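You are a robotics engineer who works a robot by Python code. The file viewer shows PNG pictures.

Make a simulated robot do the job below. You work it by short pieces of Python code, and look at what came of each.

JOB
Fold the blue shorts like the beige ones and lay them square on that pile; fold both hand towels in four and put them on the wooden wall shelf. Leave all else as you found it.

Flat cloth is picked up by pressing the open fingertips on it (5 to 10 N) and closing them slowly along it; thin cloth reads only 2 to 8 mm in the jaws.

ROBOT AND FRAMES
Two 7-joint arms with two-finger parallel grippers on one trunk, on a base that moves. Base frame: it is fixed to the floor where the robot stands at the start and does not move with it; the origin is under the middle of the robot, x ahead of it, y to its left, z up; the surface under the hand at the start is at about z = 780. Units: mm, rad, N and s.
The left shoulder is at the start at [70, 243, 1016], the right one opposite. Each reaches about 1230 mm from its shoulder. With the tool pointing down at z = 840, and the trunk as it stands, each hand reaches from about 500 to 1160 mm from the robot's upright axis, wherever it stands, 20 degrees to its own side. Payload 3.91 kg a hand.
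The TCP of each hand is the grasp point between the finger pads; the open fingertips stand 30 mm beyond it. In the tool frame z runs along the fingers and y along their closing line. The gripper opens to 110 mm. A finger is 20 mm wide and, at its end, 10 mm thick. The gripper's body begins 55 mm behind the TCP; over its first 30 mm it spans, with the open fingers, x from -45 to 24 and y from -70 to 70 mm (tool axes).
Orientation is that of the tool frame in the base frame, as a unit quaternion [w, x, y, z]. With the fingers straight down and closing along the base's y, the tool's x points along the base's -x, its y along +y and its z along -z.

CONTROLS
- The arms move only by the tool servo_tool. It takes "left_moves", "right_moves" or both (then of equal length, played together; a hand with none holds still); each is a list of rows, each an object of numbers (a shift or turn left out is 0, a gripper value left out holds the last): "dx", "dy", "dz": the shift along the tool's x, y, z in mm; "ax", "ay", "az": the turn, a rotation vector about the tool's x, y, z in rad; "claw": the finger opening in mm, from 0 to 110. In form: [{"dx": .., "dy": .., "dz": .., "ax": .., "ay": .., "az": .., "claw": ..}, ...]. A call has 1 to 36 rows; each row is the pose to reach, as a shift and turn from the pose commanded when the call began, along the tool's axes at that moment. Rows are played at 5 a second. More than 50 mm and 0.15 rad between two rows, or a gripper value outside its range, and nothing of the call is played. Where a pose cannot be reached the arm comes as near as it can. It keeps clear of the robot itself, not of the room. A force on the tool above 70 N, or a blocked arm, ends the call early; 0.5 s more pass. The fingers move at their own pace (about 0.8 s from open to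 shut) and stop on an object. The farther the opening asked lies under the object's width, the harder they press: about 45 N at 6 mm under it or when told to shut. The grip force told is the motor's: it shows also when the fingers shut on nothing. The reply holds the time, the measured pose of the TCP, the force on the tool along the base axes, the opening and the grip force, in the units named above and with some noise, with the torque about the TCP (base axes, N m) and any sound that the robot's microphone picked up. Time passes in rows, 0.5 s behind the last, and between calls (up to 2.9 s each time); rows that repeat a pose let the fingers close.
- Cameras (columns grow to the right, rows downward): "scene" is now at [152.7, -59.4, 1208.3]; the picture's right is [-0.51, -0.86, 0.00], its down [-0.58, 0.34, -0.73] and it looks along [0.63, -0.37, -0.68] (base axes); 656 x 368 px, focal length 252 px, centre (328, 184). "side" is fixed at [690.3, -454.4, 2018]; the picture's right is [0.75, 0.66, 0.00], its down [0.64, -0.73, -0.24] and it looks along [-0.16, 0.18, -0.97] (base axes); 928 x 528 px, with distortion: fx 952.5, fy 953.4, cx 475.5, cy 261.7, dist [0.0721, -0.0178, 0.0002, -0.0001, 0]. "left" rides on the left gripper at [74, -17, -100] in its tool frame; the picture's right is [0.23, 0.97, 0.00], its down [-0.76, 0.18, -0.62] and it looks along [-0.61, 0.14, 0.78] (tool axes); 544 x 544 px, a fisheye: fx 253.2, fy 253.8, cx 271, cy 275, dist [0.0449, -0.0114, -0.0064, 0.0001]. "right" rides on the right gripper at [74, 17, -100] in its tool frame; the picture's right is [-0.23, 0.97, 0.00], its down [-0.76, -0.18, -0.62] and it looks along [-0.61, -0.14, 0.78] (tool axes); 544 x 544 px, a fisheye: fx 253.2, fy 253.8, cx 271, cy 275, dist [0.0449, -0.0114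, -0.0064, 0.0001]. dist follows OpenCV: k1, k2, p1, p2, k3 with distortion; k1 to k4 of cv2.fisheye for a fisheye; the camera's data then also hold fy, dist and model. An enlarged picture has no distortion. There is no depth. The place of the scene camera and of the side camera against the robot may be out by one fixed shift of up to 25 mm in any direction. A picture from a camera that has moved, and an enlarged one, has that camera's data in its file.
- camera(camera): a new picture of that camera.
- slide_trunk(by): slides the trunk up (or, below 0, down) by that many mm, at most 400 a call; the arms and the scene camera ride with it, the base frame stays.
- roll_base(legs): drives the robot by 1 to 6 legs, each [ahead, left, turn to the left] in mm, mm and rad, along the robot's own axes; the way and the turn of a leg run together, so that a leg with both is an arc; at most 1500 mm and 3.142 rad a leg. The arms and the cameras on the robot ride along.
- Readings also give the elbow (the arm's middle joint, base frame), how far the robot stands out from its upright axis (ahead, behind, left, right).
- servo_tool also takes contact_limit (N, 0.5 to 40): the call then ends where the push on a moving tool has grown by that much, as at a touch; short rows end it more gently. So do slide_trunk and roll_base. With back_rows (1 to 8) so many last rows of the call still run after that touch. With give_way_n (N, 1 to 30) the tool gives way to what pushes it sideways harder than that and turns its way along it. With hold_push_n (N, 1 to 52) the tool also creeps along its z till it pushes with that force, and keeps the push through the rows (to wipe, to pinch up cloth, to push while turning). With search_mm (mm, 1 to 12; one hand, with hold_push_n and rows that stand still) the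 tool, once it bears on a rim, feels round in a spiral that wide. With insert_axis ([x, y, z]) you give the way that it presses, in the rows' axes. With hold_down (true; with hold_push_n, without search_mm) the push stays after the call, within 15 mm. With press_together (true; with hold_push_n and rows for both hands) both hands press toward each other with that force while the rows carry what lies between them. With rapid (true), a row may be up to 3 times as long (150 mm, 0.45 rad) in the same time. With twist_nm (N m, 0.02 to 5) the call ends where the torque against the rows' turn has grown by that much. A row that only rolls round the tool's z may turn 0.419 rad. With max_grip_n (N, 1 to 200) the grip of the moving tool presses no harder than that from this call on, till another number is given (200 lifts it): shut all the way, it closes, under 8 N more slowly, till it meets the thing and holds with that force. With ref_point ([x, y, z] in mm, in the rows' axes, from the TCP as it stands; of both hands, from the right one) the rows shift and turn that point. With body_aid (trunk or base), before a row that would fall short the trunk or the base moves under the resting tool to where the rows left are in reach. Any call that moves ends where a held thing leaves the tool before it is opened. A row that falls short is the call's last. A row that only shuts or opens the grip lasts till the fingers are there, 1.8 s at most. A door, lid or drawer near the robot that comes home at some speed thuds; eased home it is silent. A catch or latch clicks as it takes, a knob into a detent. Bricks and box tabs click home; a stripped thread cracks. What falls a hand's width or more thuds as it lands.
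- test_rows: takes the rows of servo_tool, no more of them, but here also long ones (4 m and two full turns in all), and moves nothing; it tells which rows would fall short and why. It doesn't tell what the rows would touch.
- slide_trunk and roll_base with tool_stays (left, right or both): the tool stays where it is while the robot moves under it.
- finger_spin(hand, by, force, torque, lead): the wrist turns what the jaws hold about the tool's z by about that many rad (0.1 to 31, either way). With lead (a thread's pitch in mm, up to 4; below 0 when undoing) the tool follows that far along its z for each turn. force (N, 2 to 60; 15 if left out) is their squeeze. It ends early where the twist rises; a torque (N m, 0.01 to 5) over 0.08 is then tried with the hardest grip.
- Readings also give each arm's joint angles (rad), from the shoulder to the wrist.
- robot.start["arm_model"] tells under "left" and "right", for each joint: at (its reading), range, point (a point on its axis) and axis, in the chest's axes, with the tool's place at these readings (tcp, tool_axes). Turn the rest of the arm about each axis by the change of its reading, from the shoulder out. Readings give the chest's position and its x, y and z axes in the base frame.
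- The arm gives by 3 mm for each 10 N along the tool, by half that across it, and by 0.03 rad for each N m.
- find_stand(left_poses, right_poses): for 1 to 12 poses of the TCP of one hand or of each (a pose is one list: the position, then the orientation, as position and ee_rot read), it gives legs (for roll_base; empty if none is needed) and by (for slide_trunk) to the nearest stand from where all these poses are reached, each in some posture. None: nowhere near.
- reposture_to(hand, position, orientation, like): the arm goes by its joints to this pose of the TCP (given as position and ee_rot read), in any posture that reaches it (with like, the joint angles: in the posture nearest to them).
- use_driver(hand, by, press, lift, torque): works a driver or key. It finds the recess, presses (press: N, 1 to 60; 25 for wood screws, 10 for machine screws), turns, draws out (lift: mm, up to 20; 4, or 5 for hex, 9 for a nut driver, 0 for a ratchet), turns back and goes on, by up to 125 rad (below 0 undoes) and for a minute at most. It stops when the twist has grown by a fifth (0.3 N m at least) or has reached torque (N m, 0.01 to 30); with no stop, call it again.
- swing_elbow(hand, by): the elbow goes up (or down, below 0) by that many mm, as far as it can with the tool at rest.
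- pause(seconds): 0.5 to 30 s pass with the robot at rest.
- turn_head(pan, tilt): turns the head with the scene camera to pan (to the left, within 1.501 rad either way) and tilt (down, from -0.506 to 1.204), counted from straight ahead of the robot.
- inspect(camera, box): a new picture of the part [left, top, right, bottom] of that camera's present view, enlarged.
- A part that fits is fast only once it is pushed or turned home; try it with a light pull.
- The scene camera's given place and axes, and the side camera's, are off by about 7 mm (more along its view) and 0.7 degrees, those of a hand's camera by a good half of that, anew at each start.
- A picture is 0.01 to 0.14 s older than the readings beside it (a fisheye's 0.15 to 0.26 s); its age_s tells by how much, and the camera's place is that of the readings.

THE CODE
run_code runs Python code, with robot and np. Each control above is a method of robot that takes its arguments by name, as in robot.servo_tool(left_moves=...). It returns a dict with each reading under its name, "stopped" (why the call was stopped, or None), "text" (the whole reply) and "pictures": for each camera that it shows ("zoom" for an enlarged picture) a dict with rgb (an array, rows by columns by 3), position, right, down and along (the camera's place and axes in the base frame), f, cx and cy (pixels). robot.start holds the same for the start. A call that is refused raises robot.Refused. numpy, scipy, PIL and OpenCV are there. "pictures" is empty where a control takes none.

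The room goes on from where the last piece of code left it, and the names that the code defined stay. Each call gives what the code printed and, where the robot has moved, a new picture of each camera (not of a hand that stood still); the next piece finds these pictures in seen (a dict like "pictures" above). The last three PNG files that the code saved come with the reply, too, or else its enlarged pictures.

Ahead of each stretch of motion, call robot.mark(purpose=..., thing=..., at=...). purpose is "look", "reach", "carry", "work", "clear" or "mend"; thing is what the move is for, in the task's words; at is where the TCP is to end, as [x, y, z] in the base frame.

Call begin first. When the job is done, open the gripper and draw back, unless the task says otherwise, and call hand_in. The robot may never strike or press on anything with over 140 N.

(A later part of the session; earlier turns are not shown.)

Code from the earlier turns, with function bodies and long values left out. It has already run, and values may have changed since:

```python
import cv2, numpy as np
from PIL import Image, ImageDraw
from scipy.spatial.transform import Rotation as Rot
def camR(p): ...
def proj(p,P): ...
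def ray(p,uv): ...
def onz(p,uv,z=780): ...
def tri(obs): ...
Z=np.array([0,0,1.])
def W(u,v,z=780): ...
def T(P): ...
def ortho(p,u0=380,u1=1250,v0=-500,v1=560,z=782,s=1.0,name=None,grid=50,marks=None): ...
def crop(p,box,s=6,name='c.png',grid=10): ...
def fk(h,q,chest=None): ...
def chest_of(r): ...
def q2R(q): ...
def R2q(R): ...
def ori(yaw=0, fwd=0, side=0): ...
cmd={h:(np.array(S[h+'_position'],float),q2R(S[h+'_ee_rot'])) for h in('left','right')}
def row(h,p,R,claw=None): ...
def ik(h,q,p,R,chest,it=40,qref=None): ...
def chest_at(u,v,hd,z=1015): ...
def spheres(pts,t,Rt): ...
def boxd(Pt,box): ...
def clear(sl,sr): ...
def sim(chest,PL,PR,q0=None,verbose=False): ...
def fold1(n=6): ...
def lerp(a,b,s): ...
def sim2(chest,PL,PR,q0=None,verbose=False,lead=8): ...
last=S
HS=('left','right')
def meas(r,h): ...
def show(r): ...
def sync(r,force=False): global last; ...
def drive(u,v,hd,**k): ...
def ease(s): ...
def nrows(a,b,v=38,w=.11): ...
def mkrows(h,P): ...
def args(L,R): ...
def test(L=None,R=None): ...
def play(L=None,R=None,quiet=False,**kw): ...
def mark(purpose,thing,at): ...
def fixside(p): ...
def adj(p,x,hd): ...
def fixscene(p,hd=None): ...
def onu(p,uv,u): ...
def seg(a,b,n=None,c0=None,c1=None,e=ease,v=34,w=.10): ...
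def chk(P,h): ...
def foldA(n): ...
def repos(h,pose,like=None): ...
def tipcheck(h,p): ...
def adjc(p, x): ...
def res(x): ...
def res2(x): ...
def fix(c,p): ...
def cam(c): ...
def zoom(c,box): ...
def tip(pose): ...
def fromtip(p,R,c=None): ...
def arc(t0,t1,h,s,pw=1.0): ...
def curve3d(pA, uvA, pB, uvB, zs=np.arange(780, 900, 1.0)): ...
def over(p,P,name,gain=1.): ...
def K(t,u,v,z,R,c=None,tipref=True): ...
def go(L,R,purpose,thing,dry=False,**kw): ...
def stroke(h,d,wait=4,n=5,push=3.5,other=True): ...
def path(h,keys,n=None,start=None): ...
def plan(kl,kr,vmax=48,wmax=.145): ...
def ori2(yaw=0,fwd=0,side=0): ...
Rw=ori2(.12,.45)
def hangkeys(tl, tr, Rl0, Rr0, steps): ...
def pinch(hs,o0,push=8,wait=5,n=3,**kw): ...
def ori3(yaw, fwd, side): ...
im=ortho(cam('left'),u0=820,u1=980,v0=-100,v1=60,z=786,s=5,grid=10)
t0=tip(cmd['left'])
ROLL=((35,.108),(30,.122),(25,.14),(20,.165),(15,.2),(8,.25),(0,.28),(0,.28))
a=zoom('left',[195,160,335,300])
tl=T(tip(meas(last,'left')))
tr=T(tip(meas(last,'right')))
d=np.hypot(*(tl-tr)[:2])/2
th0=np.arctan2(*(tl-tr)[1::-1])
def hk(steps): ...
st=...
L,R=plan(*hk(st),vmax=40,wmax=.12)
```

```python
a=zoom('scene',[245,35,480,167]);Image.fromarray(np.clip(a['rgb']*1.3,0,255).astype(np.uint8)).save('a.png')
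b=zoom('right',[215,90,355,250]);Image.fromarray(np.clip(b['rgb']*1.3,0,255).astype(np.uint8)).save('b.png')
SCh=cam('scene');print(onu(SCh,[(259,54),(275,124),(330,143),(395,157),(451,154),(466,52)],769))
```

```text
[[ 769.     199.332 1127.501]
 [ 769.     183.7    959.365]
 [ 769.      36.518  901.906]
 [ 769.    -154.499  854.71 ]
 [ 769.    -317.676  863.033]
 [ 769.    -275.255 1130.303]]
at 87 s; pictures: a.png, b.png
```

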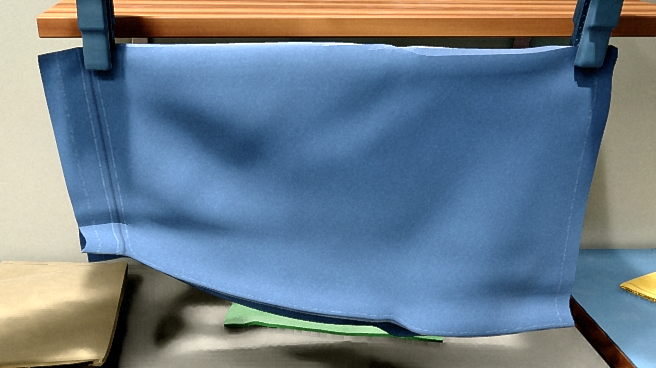

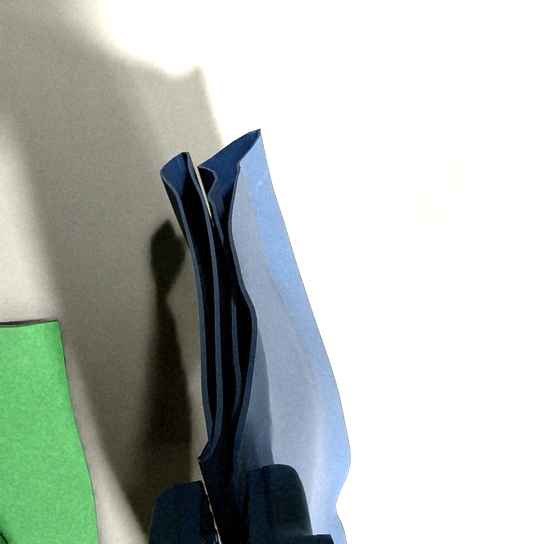

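```python
def hk2(steps):
    kl=[];kr=[]
    for t,mu,mv,z,th,sd in steps:
        e=np.array([np.cos(th),np.sin(th)])*d
        kl.append(K(t,mu+e[0],mv+e[1],z,ori3(1.448+(th-1.571)*.3,0,-sd),0));kr.append(K(t,mu-e[0],mv-e[1],z,ori3(1.558+(th-1.571),0,-sd),0))
    return kl,kr
print(T(ori3(1.57,0,-.4)[:,2]))
st=[(5,822,-50,1066,1.58,.38),(8,790,-50,1040,1.6,.38),(14,660,-50,935,1.63,.4),(20,530,-50,828,1.645,.45),(24,484,-50,799,1.645,.5)]
L,R=plan(*hk2(st),vmax=40,wmax=.12)
r=go(L,R,'work','blue shorts',dry=True)
print(sim(chest_of(last),L[::3],R[::3],last,verbose=True))
```

```text
[ 0.389 -0.    -0.921]
left (np.float64(31.9), np.float64(0.112), 24)
right (np.float64(31.0), np.float64(0.11), 24)
TEST left hand would fall short: row 19, 20, 21, 22, 23, 24 (row 19: joint 4, 7 at its end (1 is at the shoulder); short by 17.0 mm and 0.0 rad; the last pose is in reach with the trunk moved by 250.0 mm; with body_aid the robot looks for a place from which the rows are in reach)
err,limit,arms,shelf,table,wall [100.72   0.   243.27  22.99 -28.94 254.17]
NOT PLAYED
l [ 2.13  0.82 -1.74  1.63  1.93 -1.76  2.52] [ 509.  562. 1213.] 0 r [ 1.97  0.46 -1.61  1.3   1.86 -1.77 -0.96] [ 350. -496. 1210.] 0 [243.  60. 276. 265.]
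l [ 2.11  0.88 -1.78  1.75  1.66 -1.54  2.56] [ 500.  587. 1195.] 0 r [ 1.94  0.52 -1.62  1.42  1.67 -1.48 -0.91] [ 338. -521. 1189.] 0 [248.  31. 271. 255.]
l [ 2.1   0.91 -1.79  1.83  1.6  -1.49  2.62] [ 495.  601. 1184.] 0 r [ 1.92  0.56 -1.63  1.51  1.62 -1.41 -0.88] [ 326. -540. 1175.] 0 [249.  29. 269. 270.]
l [ 2.09  0.96 -1.81  1.99  1.56 -1.48  2.73] [ 483.  623. 1171.] 0 r [ 1.9   0.64 -1.65  1.67  1.58 -1.38 -0.81] [ 299. -572. 1160.] 0 [250.  74. 263. 317.]
l [ 2.07  1.02 -1.83  2.2   1.49 -1.46  2.89] [ 471.  645. 1151.] 0 r [ 1.87  0.75 -1.68  1.89  1.51 -1.33 -0.71] [ 259. -610. 1137.] 0 [251. 152. 215. 386.]
l [ 1.7   1.07 -1.5   2.38  1.33 -1.61  3.  ] [ 484.  655. 1049.] 5 r [ 1.84  0.84 -1.71  2.08  1.41 -1.28 -0.61] [ 221. -640. 1112.] 0 [252. 237. 156. 456.]
l [ 1.09  0.98 -0.96  2.51  1.12 -1.9   3.  ] [486. 629. 876.] 21 r [ 1.79  0.93 -1.76  2.25  1.28 -1.24 -0.51] [ 184. -664. 1085.] 0 [252. 323.  59. 524.]
l [ 0.85  0.91 -0.83  2.51  0.95 -2.01  3.  ] [464. 611. 794.] 80 r [ 1.75  0.99 -1.8   2.37  1.15 -1.22 -0.43] [ 155. -679. 1066.] 0 [247. 362. -13. 540.]
[ 79.501   0.    243.272  29.236 -12.542 254.698]
at 87 s; pictures: scene, side
```

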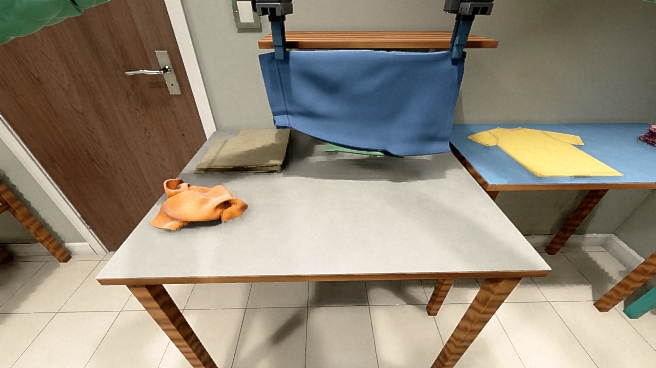

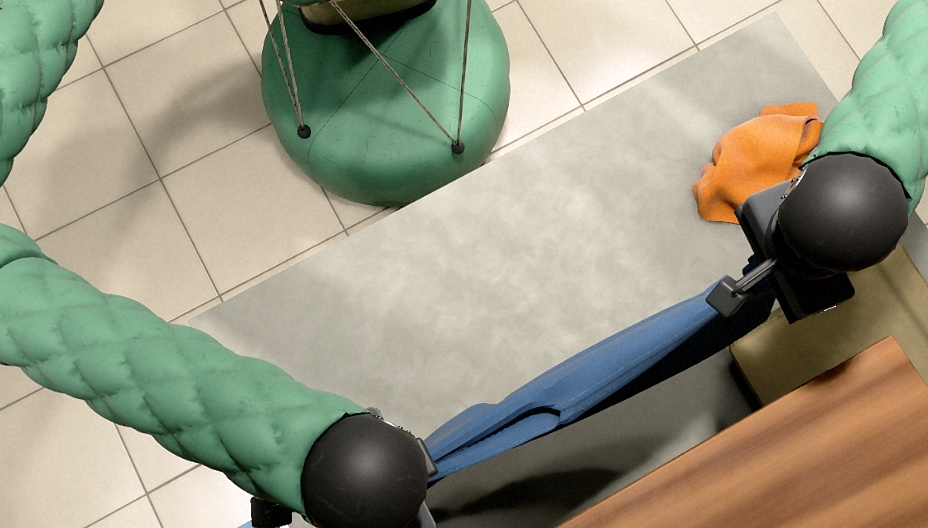

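```python
st=[(5,822,-50,1066,1.58,.38),(8,790,-50,1040,1.6,.38),(14,660,-50,935,1.63,.38),(20,530,-50,828,1.645,.4),(24,484,-50,799,1.645,.42)]
kl,kr=hk2(st)
PL=[cmd['left']]+[(k[1],k[2]) for k in kl]+[K(0,440,150,850,ori(1.2))[1:3],K(0,560,80,860,ori(.6))[1:3],K(0,725,-75,785,ori())[1:3],K(0,725,-75,1130,ori())[1:3]]
PR=[cmd['right']]+[(k[1],k[2]) for k in kr]+[K(0,470,-250,850,ori(1.2))[1:3],K(0,480,-170,860,ori(.6))[1:3],K(0,495,-75,785,ori())[1:3],K(0,495,-75,1130,ori())[1:3]]
for ub,vb in((-100,72),(-150,72),(-150,0),(-200,0),(-100,-20)):
  for hd in(-.266,-.13,0):
    print(ub,vb,hd,sim2(chest_at(ub,vb,hd),PL,PR,last).round(2))
```

```text
-100 72 -0.266 [ 24.85   0.    75.    22.99  13.93 254.17]
-100 72 -0.13 [  0.36   0.    74.99  22.99  30.41 254.17]
-100 72 0 [  0.3    0.    75.    22.99  57.99 254.17]
-150 72 -0.266 [  2.16   0.    74.99  22.99  58.   254.17]
-150 72 -0.13 [  0.28   0.    74.99  22.99  58.   254.17]
-150 72 0 [  0.16   0.    70.4   22.99  58.   254.17]
-150 0 -0.266 [  0.23   0.    74.97  22.99  58.   254.17]
-150 0 -0.13 [  0.13   0.    74.95  22.99  58.   254.17]
-150 0 0 [  0.17   0.    72.48  22.99  58.   254.17]
-200 0 -0.266 [  0.14   0.01  74.58  22.99  58.   254.17]
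-200 0 -0.13 [  0.14   0.    63.94  22.99  58.   254.17]
-200 0 0 [  0.35   0.02  47.75  22.99  58.   254.17]
-100 -20 -0.266 [ 60.31   0.    74.98  22.99  57.78 254.17]
-100 -20 -0.13 [ 14.34   0.    74.98  22.99  58.   254.17]
-100 -20 0 [  0.14   0.    74.98  22.99  58.   254.17]
at 87 s; pictures: none, as the robot has not moved
```

```python
print(sim2(chest_at(-160,20,-.15),PL,PR,last,verbose=True))
```

```text
l [ 2.11  0.59 -1.89  1.23  1.99 -1.72  2.2 ] [ 389.  460. 1248.] 0 r [ 2.03  0.34 -1.83  0.98  1.99 -1.73 -1.09] [ 317. -439. 1242.] 0 [243.  62. 353. 266.]
l [ 2.09  0.67 -1.92  1.41  1.72 -1.34  2.3 ] [ 378.  502. 1226.] 0 r [ 2.    0.43 -1.86  1.18  1.77 -1.31 -0.99] [ 303. -483. 1224.] 0 [248.  23. 329. 254.]
l [ 2.1   0.72 -1.94  1.54  1.69 -1.32  2.39] [ 365.  527. 1221.] 0 r [ 2.    0.48 -1.87  1.3   1.75 -1.28 -0.94] [ 287. -511. 1219.] 0 [249.  40. 303. 282.]
l [ 2.11  0.87 -2.01  1.96  1.54 -1.26  2.68] [ 328.  594. 1193.] 0 r [ 2.01  0.67 -1.95  1.74  1.61 -1.17 -0.71] [ 228. -593. 1197.] 0 [251. 177. 198. 407.]
l [ 2.03  0.96 -2.08  2.3   1.29 -1.24  2.99] [ 312.  629. 1150.] 0 r [ 1.98  0.82 -2.05  2.09  1.37 -1.08 -0.46] [ 180. -648. 1163.] 0 [252. 340.  89. 536.]
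l [ 1.57  1.05 -1.61  2.4   1.13 -1.48  3.  ] [ 311.  653. 1013.] 0 r [ 1.97  0.86 -2.08  2.2   1.26 -1.08 -0.36] [ 164. -664. 1150.] 0 [252. 396.  60. 584.]
l [ 1.66  1.   -1.56  2.27  1.67 -1.61  2.62] [ 327.  637. 1045.] 0 r [ 2.03  0.8  -2.03  2.06  1.81 -1.32 -0.19] [ 179. -641. 1183.] 0 [242. 357. 123. 566.]
l [ 1.64  0.8  -1.55  1.96  1.65 -1.63  1.91] [ 396.  552. 1048.] 0 r [ 2.05  0.65 -2.03  2.03  1.86 -1.27  0.5 ] [ 230. -582. 1216.] 0 [108. 267. 133. 488.]
l [ 1.56  0.42 -1.58  1.39  1.57 -1.56  1.13] [ 476.  360. 1012.] 0 r [ 1.99  0.43 -2.09  1.96  1.83 -1.13  1.22] [ 305. -491. 1209.] 0 [ 75. 139.  58. 340.]
l [ 1.91  0.32 -1.5   1.16  1.81 -1.86  1.04] [ 452.  316. 1197.] 0 r [ 2.3   0.46 -1.86  1.76  2.22 -1.53  1.03] [ 213. -489. 1347.] 0 [ 75. 123. 308. 340.]
[  0.176   0.002  74.845  22.995  57.988 254.169]
at 87 s; pictures: none, as the robot has not moved
```

```python
mark('work','blue shorts',cmd['right'][0])
r=drive(-160,20,-.15,tool_stays='both')
def hk2(steps):
    kl=[];kr=[]
    for t,mu,mv,z,th,sd,yl in steps:
        e=np.array([np.cos(th),np.sin(th)])*d
        kl.append(K(t,mu+e[0],mv+e[1],z,ori3(yl,0,-sd),0));kr.append(K(t,mu-e[0],mv-e[1],z,ori3(1.558+(th-1.571),0,-sd),0))
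    return kl,kr
st=[(5,820,-50,1066,1.58,.38,1.45),(8,788,-50,1040,1.6,.38,1.45),(14,660,-50,935,1.63,.38,1.42),(20,530,-50,828,1.645,.4,1.35),(24,484,-50,799,1.645,.42,1.33)]
L,R=plan(*hk2(st),vmax=40,wmax=.12)
r=go(L,R,'work','blue shorts')
ortho(cam('scene'),u0=400,u1=900,v0=-400,v1=300,z=787,s=1.6,name='o1.png');
```

```text
left uvz [ 768.3  149.8 1145.3] z-axis [ 0. -0. -1.] y-axis [-0.99  0.12 -0.  ] F [-0.2, -1.1, -1.1] open 4.3 grip 45.2 q [ 2.04  0.63 -1.71  1.28  1.89 -1.8   2.26] elbow [ 395.  476. 1216.]
right uvz [ 768.8 -250.1 1146.1] z-axis [ 0.  0. -1.] y-axis [-1.    0.01 -0.  ] F [0.2, 0.4, -1.6] open 7.8 grip 14.2 q [ 1.95  0.38 -1.59  1.04  1.81 -1.84 -1.02] elbow [ 326. -465. 1201.]
base [-163.   20.] -0.153 chest z 1011.8 stopped: None t 90.5
left (np.float64(31.8), np.float64(0.112), 24)
right (np.float64(30.9), np.float64(0.109), 24)
TEST every row is in reach
err,limit,arms,shelf,table,wall [  0.1    0.1  245.17  24.58  59.9  256.17]
left uvz [456.9 150.5 826.5] z-axis [ 0.39 -0.1  -0.91] y-axis [-0.89  0.22 -0.41] F [0.6, -0.7, 0.0] open 4.3 grip 45.5 q [ 1.84  1.07 -1.89  2.43  1.18 -1.3   2.91] elbow [ 295.  659. 1080.]
right uvz [ 486.6 -249.6  825.9] z-axis [ 0.41  0.03 -0.91] y-axis [-0.91 -0.05 -0.41] F [0.8, 0.6, -0.5] open 7.8 grip 13.4 q [ 1.7   0.93 -1.74  2.23  1.2  -1.28 -0.41] elbow [ 160. -690. 1054.]
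base [-163.   20.] -0.153 chest z 1012.7 stopped: None t 96.6
{"left joints allow a turn about the tool's z of": [6.109, -0.175], "right joints allow a turn about the tool's z of": [3.491, -2.618]}
at 97 s; pictures: scene, right, left, side, o1.png
```

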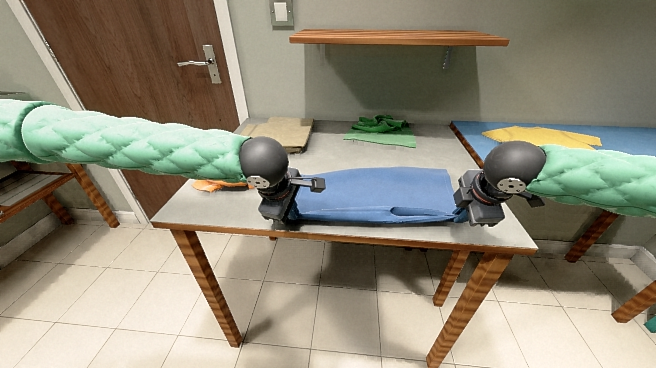

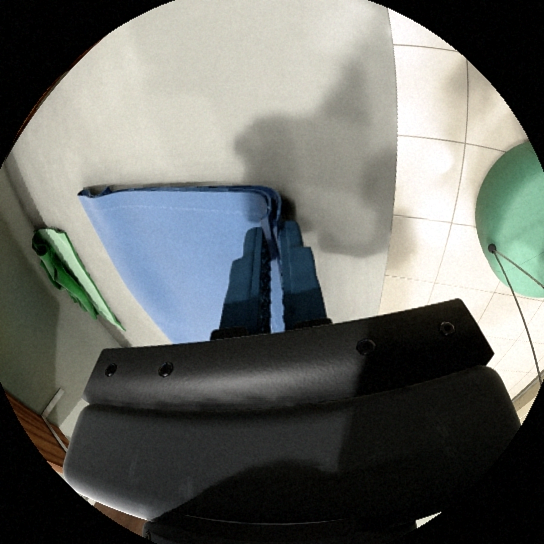

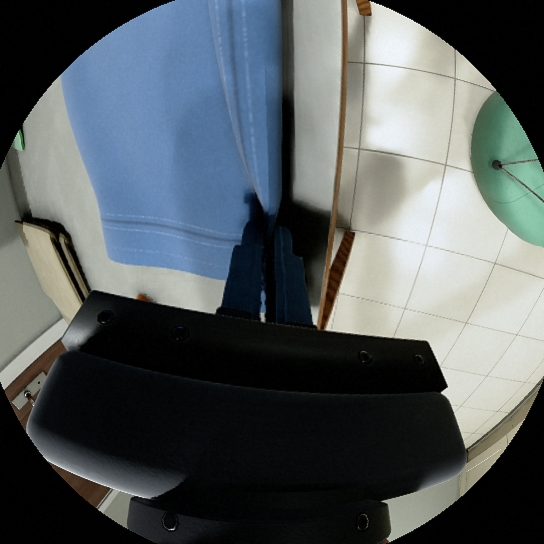

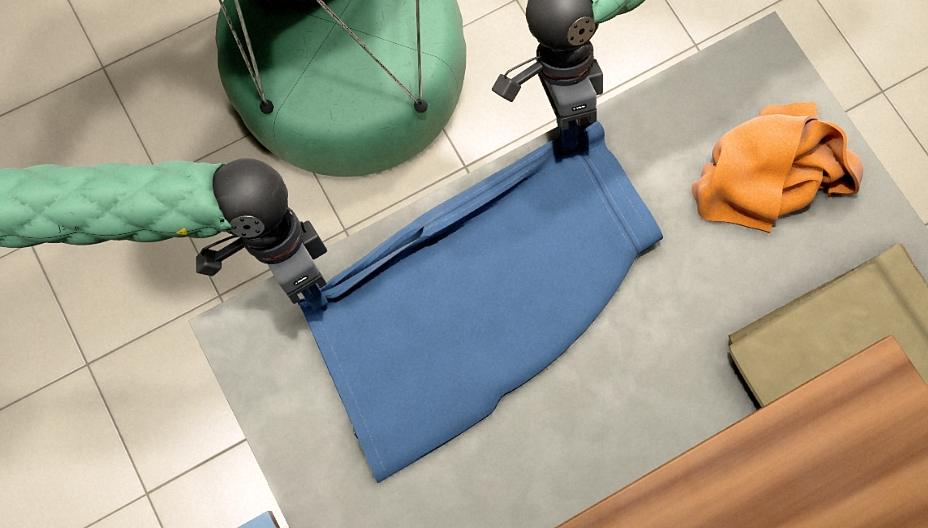

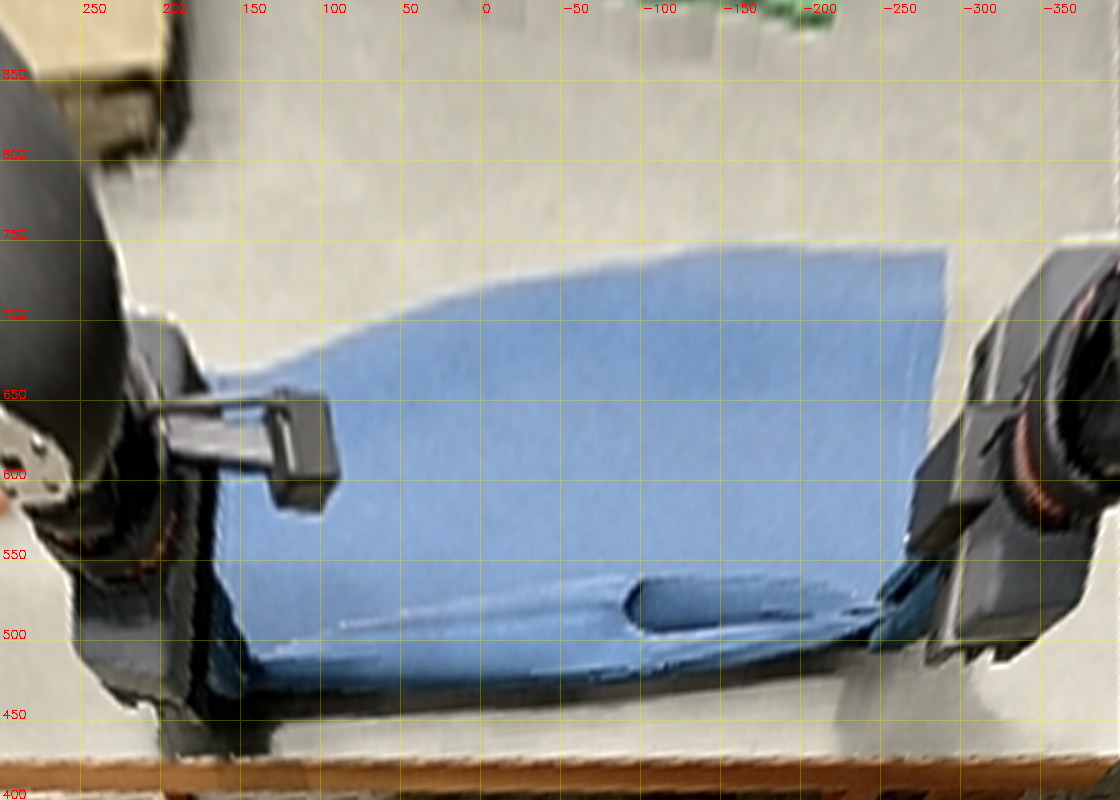

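```python
ortho(cam('side'),u0=420,u1=800,v0=-340,v1=260,z=787,s=2,name='o1.png');
b=zoom('right',[60,140,200,280]);c=zoom('right',[200,150,340,290])
Image.fromarray(np.clip(np.hstack([b['rgb'],c['rgb']])*1.2,0,255).astype(np.uint8)).save('b.png')
a=zoom('scene',[290,160,480,240]);Image.fromarray(a['rgb']).save('a.png')
```

```text
at 97 s; pictures: o1.png, b.png, a.png
```

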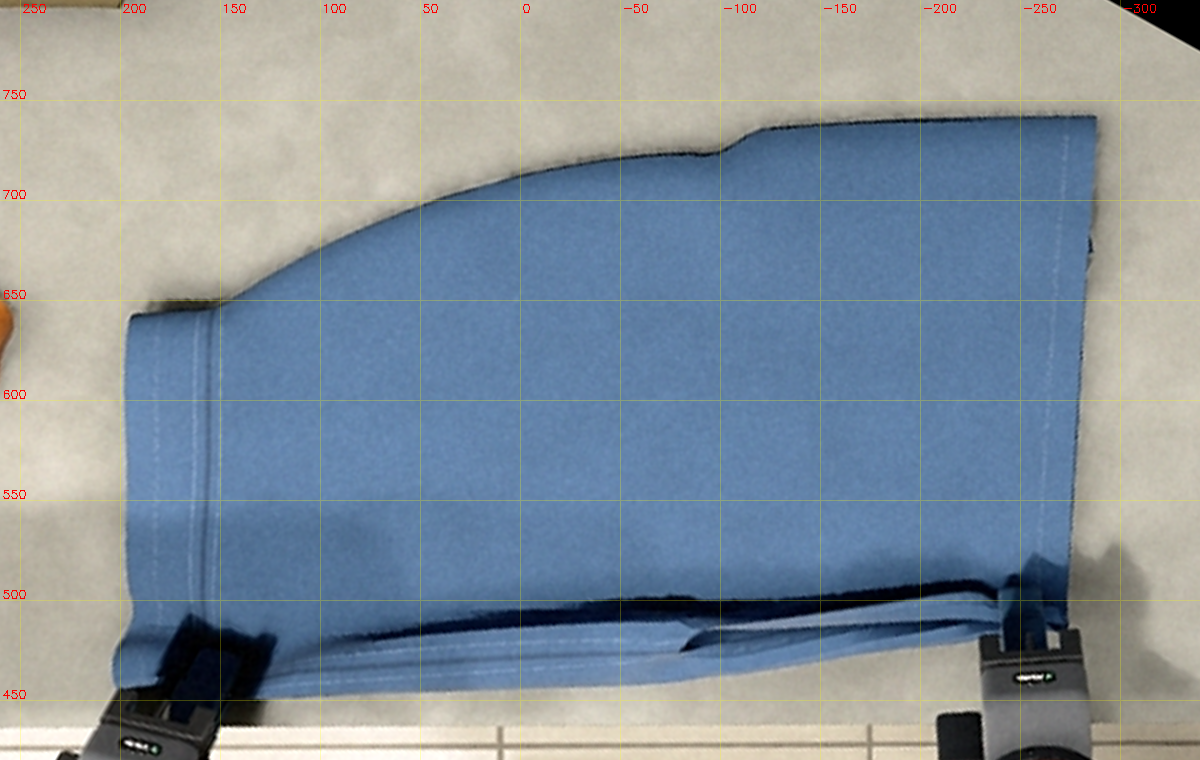

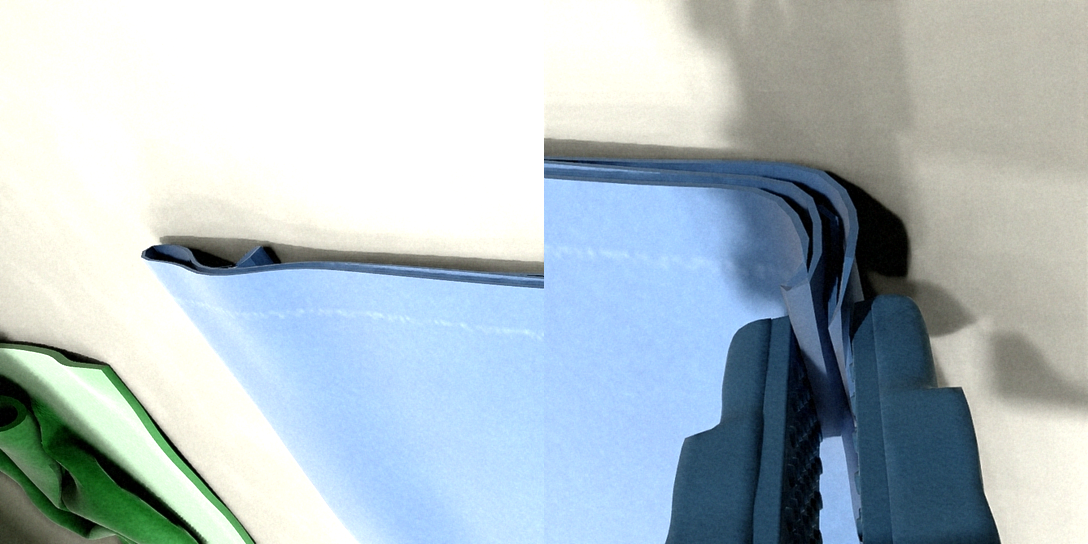

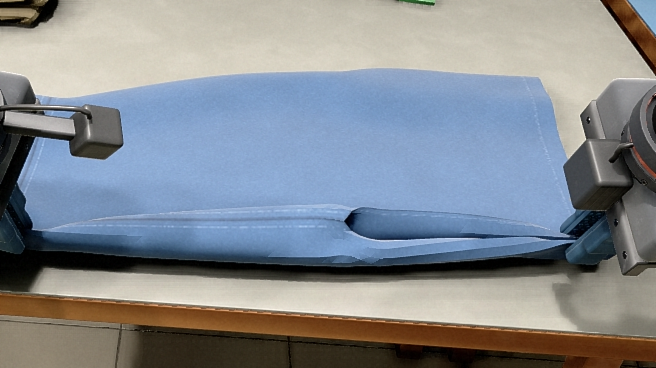

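```python
def hk3(steps):
    kl=[];kr=[]
    for t,mu,mv,z,th,sd,yl,dd in steps:
        e=np.array([np.cos(th),np.sin(th)])*(d+dd)
        kl.append(K(t,mu+e[0],mv+e[1],z,ori3(yl,0,-sd),0));kr.append(K(t,mu-e[0],mv-e[1],z,ori3(1.558+(th-1.571),0,-sd),0))
    return kl,kr
st=[(4,505,-50,870,1.63,.25,1.35,1),(9,505,-50,1020,1.58,0,1.42,1.5),(12,495,-50,1088,1.54,0,1.42,1.5),(15,515,-50,1060,1.51,0,1.42,1.5),(20,635,-50,940,1.496,0,1.45,1.5),(25,722,-50,850,1.496,0,1.48,1.5)]
L,R=plan(*hk3(st),vmax=40,wmax=.12)
r=go(L,R,'mend','blue shorts')
ortho(cam('side'),u0=420,u1=850,v0=-340,v1=260,z=787,s=2,name='o1.png');
```

```text
left (np.float64(39.6), np.float64(0.068), 25)
right (np.float64(39.3), np.float64(0.06), 25)
TEST every row is in reach
err,limit,arms,shelf,table,wall [  0.09   0.12 244.83  96.02  67.67 299.29]
left uvz [736.  149.6 880.5] z-axis [ 0. -0. -1.] y-axis [-1.   0.1 -0. ] F [-0.3, -1.2, -0.7] open 4.3 grip 45.0 q [ 1.84  0.76 -1.83  1.58  1.75 -1.48  2.41] elbow [ 399.  530. 1113.]
right uvz [ 706.4 -250.5  880.4] z-axis [ 0.  0. -1.] y-axis [-1.    0.09 -0.  ] F [0.4, 0.4, -0.6] open 7.4 grip 12.5 q [ 1.74  0.57 -1.7   1.47  1.71 -1.54 -0.74] elbow [ 300. -558. 1088.]
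base [-163.   20.] -0.153 chest z 1012.2 stopped: None t 102.2
{"left joints allow a turn about the tool's z of": [5.411, -0.524], "right joints allow a turn about the tool's z of": [3.84, -2.094]}
at 102 s; pictures: scene, right, left, side, o1.png
```

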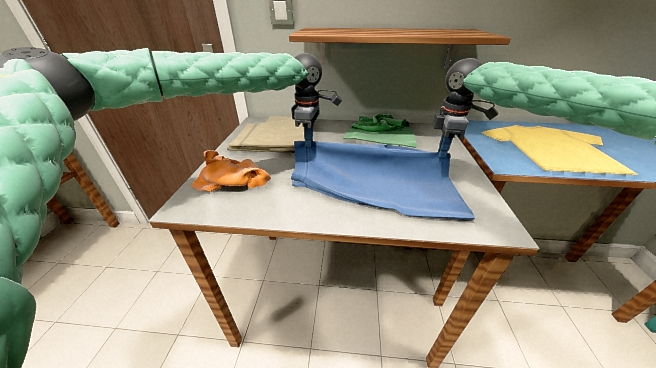

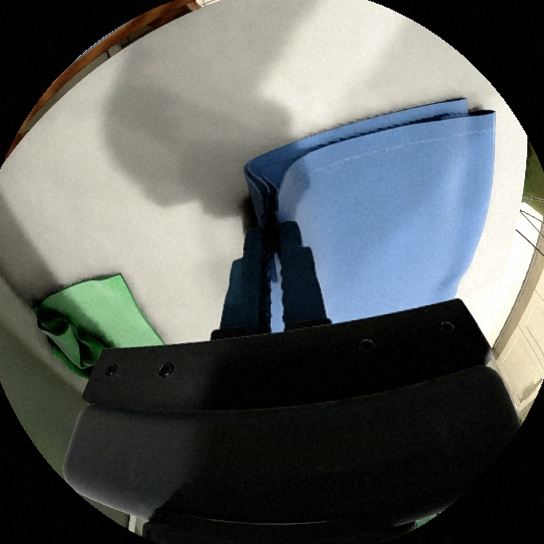

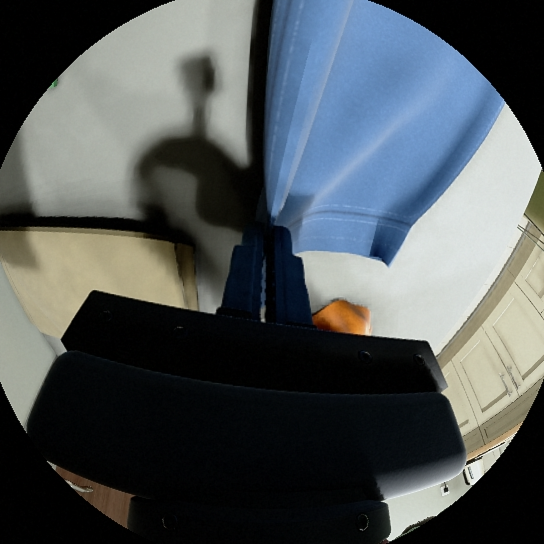

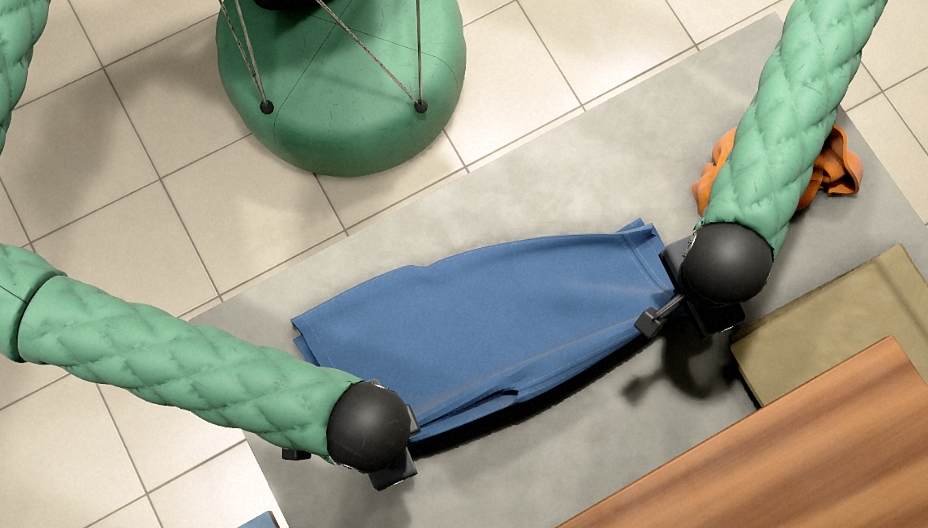

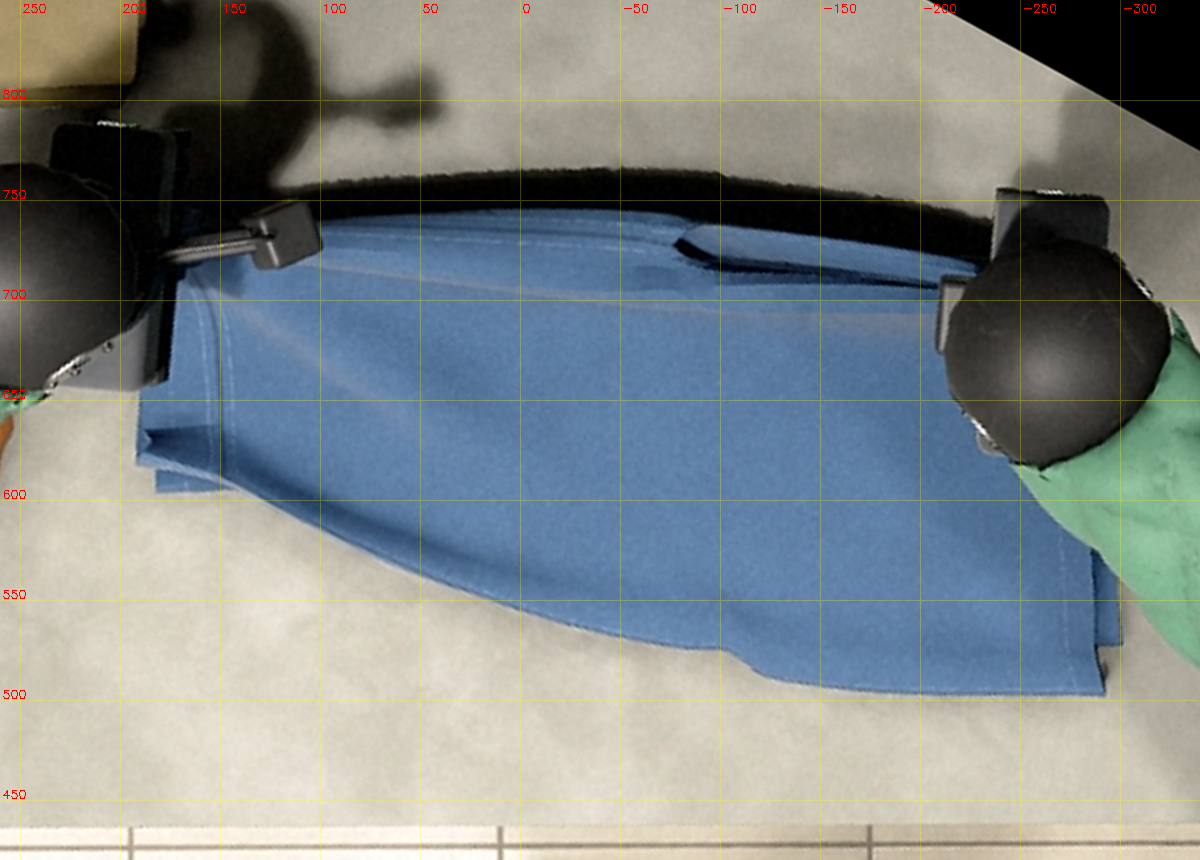

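```python
b=zoom('right',[200,120,360,280]);c=zoom('left',[170,20,400,250])
Image.fromarray(np.clip(np.hstack([b['rgb'],c['rgb']])*1.2,0,255).astype(np.uint8)).save('b.png')
a=zoom('scene',[280,125,490,230]);Image.fromarray(a['rgb']).save('a.png')
```

```text
at 102 s; pictures: b.png, a.png
```

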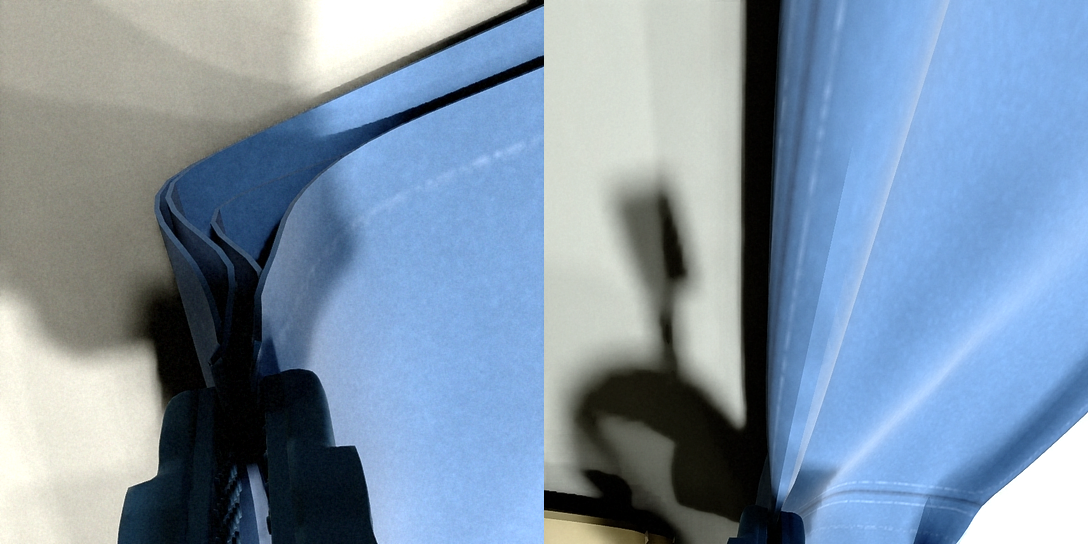

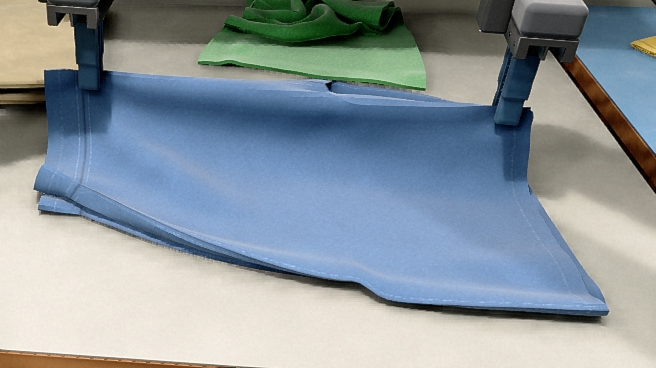

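```python
st=[(4,762,-66,818,1.496,-.2,1.48,1.5),(8,782,-74,797,1.496,-.45,1.48,1)]
L,R=plan(*hk3(st),vmax=40,wmax=.12)
r=go(L,R,'work','blue shorts')
ortho(cam('side'),u0=420,u1=850,v0=-380,v1=220,z=787,s=2,name='o1.png');
b=zoom('right',[200,120,360,280]);a=zoom('scene',[280,125,490,230]);Image.fromarray(a['rgb']).save('a.png');Image.fromarray(b['rgb']).save('b.png')
```

```text
left (np.float64(19.5), np.float64(0.082), 8)
right (np.float64(19.5), np.float64(0.082), 8)
TEST every row is in reach
err,limit,arms,shelf,table,wall [  0.05   0.16 243.46  53.46  54.27 174.79]
left uvz [808.9 123.8 824.3] z-axis [-0.44  0.04 -0.9 ] y-axis [-0.9   0.08  0.44] F [0.4, -0.8, 0.2] open 4.3 grip 45.3 q [ 1.69  0.49 -1.84  1.03  2.01 -1.82  2.16] elbow [ 467.  395. 1062.]
right uvz [ 780.3 -274.8  824.4] z-axis [-0.43  0.04 -0.9 ] y-axis [-0.9   0.08  0.43] F [0.6, 0.7, -0.6] open 7.0 grip 11.3 q [ 1.63  0.31 -1.72  0.87  1.91 -1.89 -1.06] elbow [ 375. -439. 1037.]
base [-163.   20.] -0.153 chest z 1011.2 stopped: None t 104.7
{"left joints allow a turn about the tool's z of": [5.061, -0.873], "right joints allow a turn about the tool's z of": [4.189, -1.92]}
at 105 s; pictures: scene, right, left, side, o1.png, a.png, b.png
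```

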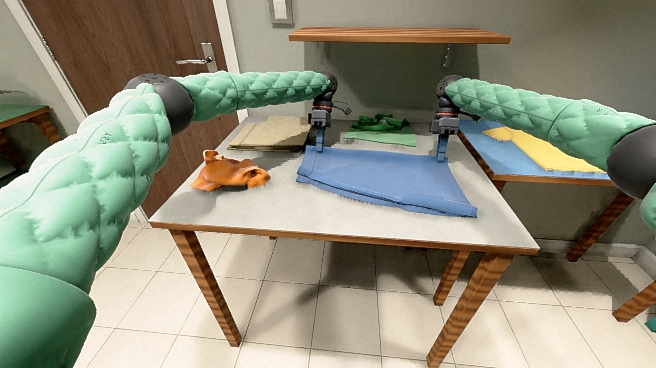

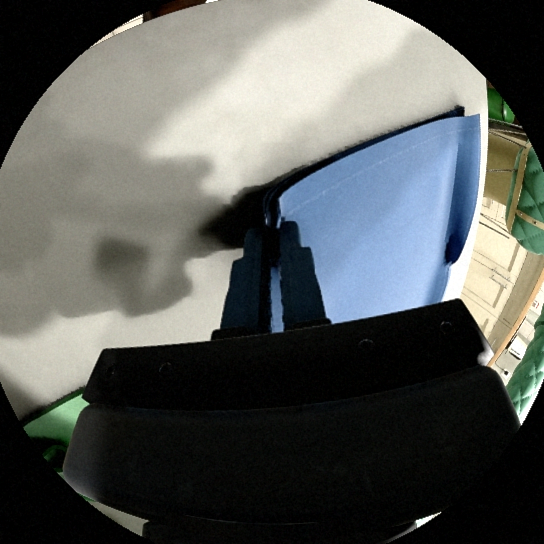

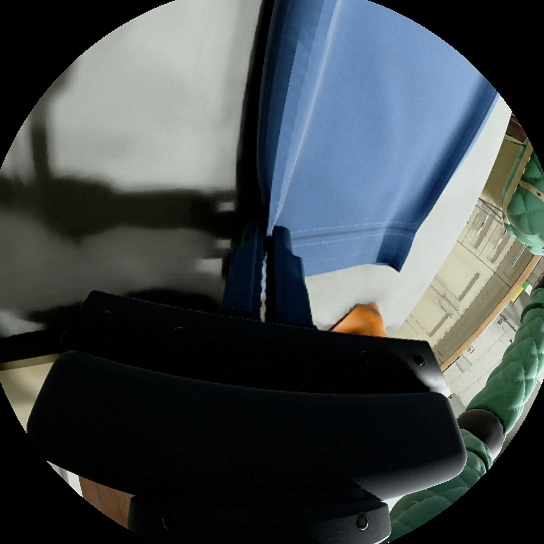

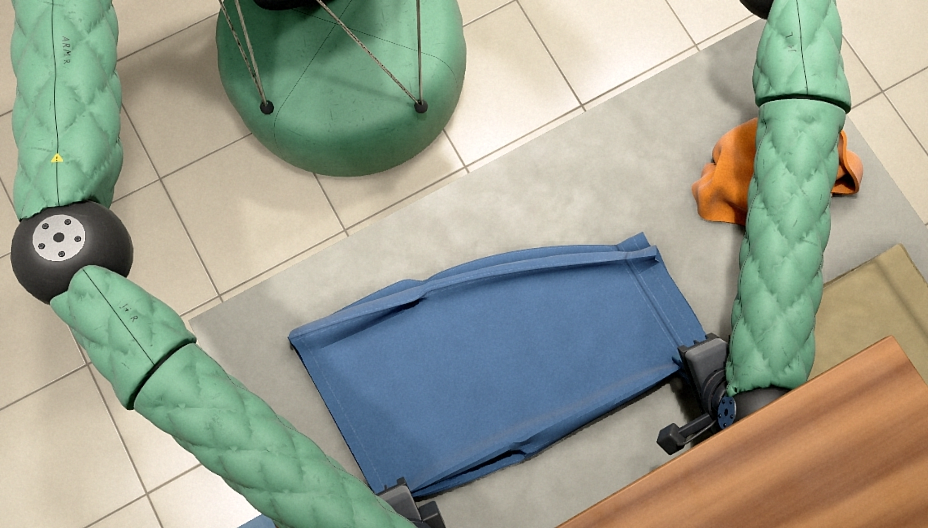

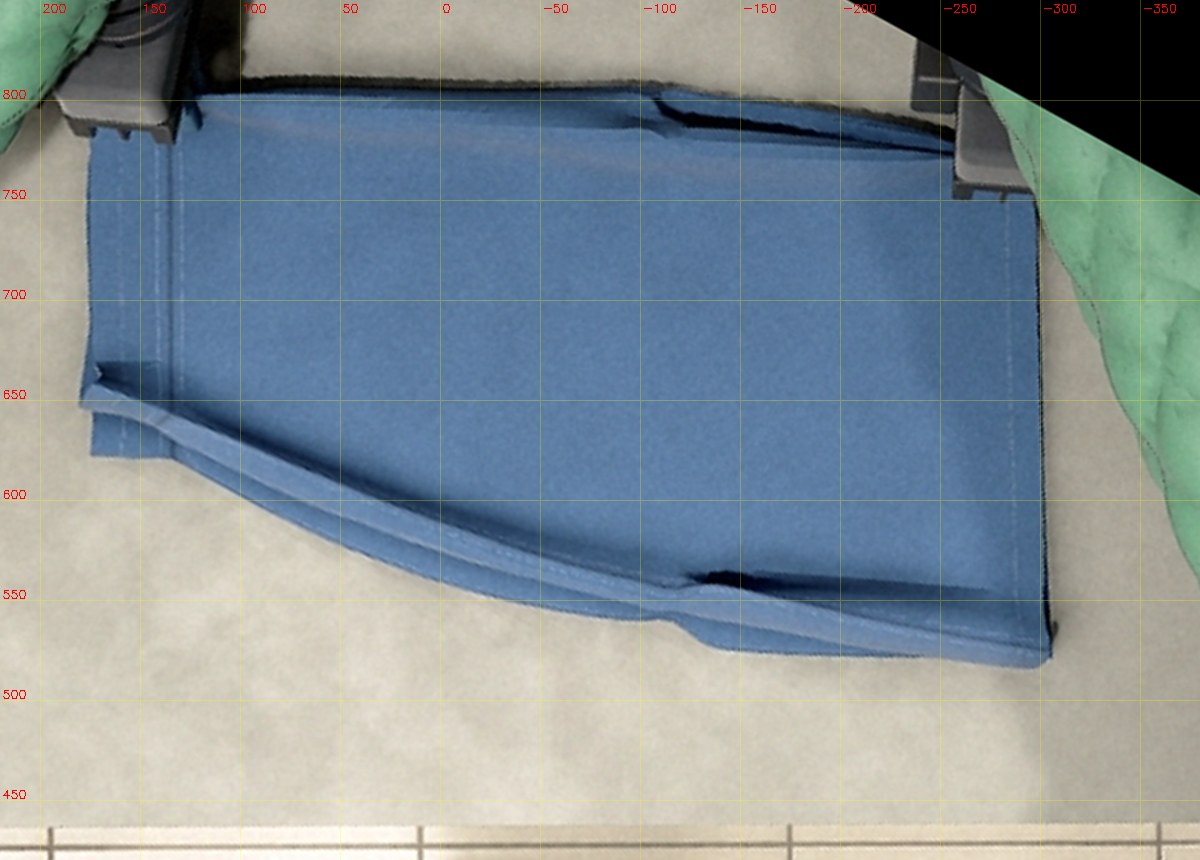

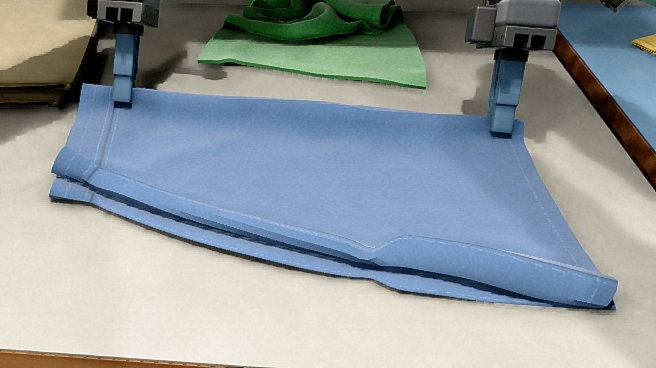

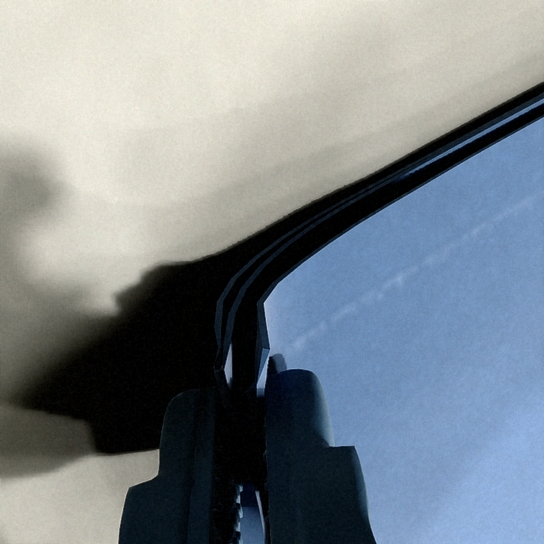

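```python
tl=T(tip(cmd['left']));tr=T(tip(cmd['right']));print(tl,tr)
Rl0,Rr0=cmd['left'][1],cmd['right'][1]
L,R=plan([K(1,tl[0]+1,tl[1],tl[2]+1,Rl0,18),K(2,tl[0]+2,tl[1],tl[2]+3,Rl0,34),K(5,tl[0]+14,tl[1],tl[2]+45,ori3(1.4,0,.3),40),K(20,672,85,835,ori(-.45),110)],
         [K(1,tr[0]+1,tr[1],tr[2]+1,Rr0,18),K(2,tr[0]+2,tr[1],tr[2]+3,Rr0,34),K(5,tr[0]+14,tr[1],tr[2]+45,ori3(1.4,0,.3),40),K(20,595,-190,835,ori(-.08),110)])
r=go(L,R,'work','blue shorts')
ims=[ortho(cam(c),u0=480,u1=850,v0=-340,v1=220,z=789,s=1.5) for c in('side','scene')]
Image.fromarray(np.hstack(ims)).save('c.png')
a=zoom('scene',[280,135,490,235]);Image.fromarray(a['rgb']).save('a.png')
```

```text
[796.95  125.501 797.   ] [ 767.05  -273.501  797.   ]
left (np.float64(16.7), np.float64(0.142), 24)
right (np.float64(17.6), np.float64(0.113), 24)
TEST every row is in reach
err,limit,arms,shelf,table,wall [  0.07   0.14 127.44  19.51  55.04 172.92]
left uvz [671.5  84.3 865.3] z-axis [ 0.  0. -1.] y-axis [0.43 0.9  0.  ] F [0.3, -0.2, 0.0] open 109.6 grip 0.0 q [ 1.75  0.74 -1.72  1.73  1.68 -1.52  0.68] elbow [ 412.  519. 1083.]
right uvz [ 595.  -190.3  864.7] z-axis [-0. -0. -1.] y-axis [ 0.08  1.   -0.  ] F [0.2, -0.6, -0.2] open 110.0 grip 0.1 q [ 1.85  0.62 -1.84  1.78  1.76 -1.42  1.06] elbow [ 275. -577. 1131.]
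base [-163.   20.] -0.153 chest z 1012.0 stopped: None t 110.0
{"left joints allow a turn about the tool's z of": [3.665, -2.269], "right joints allow a turn about the tool's z of": [1.92, -4.014]}
at 110 s; pictures: scene, right, left, side, c.png, a.png
```

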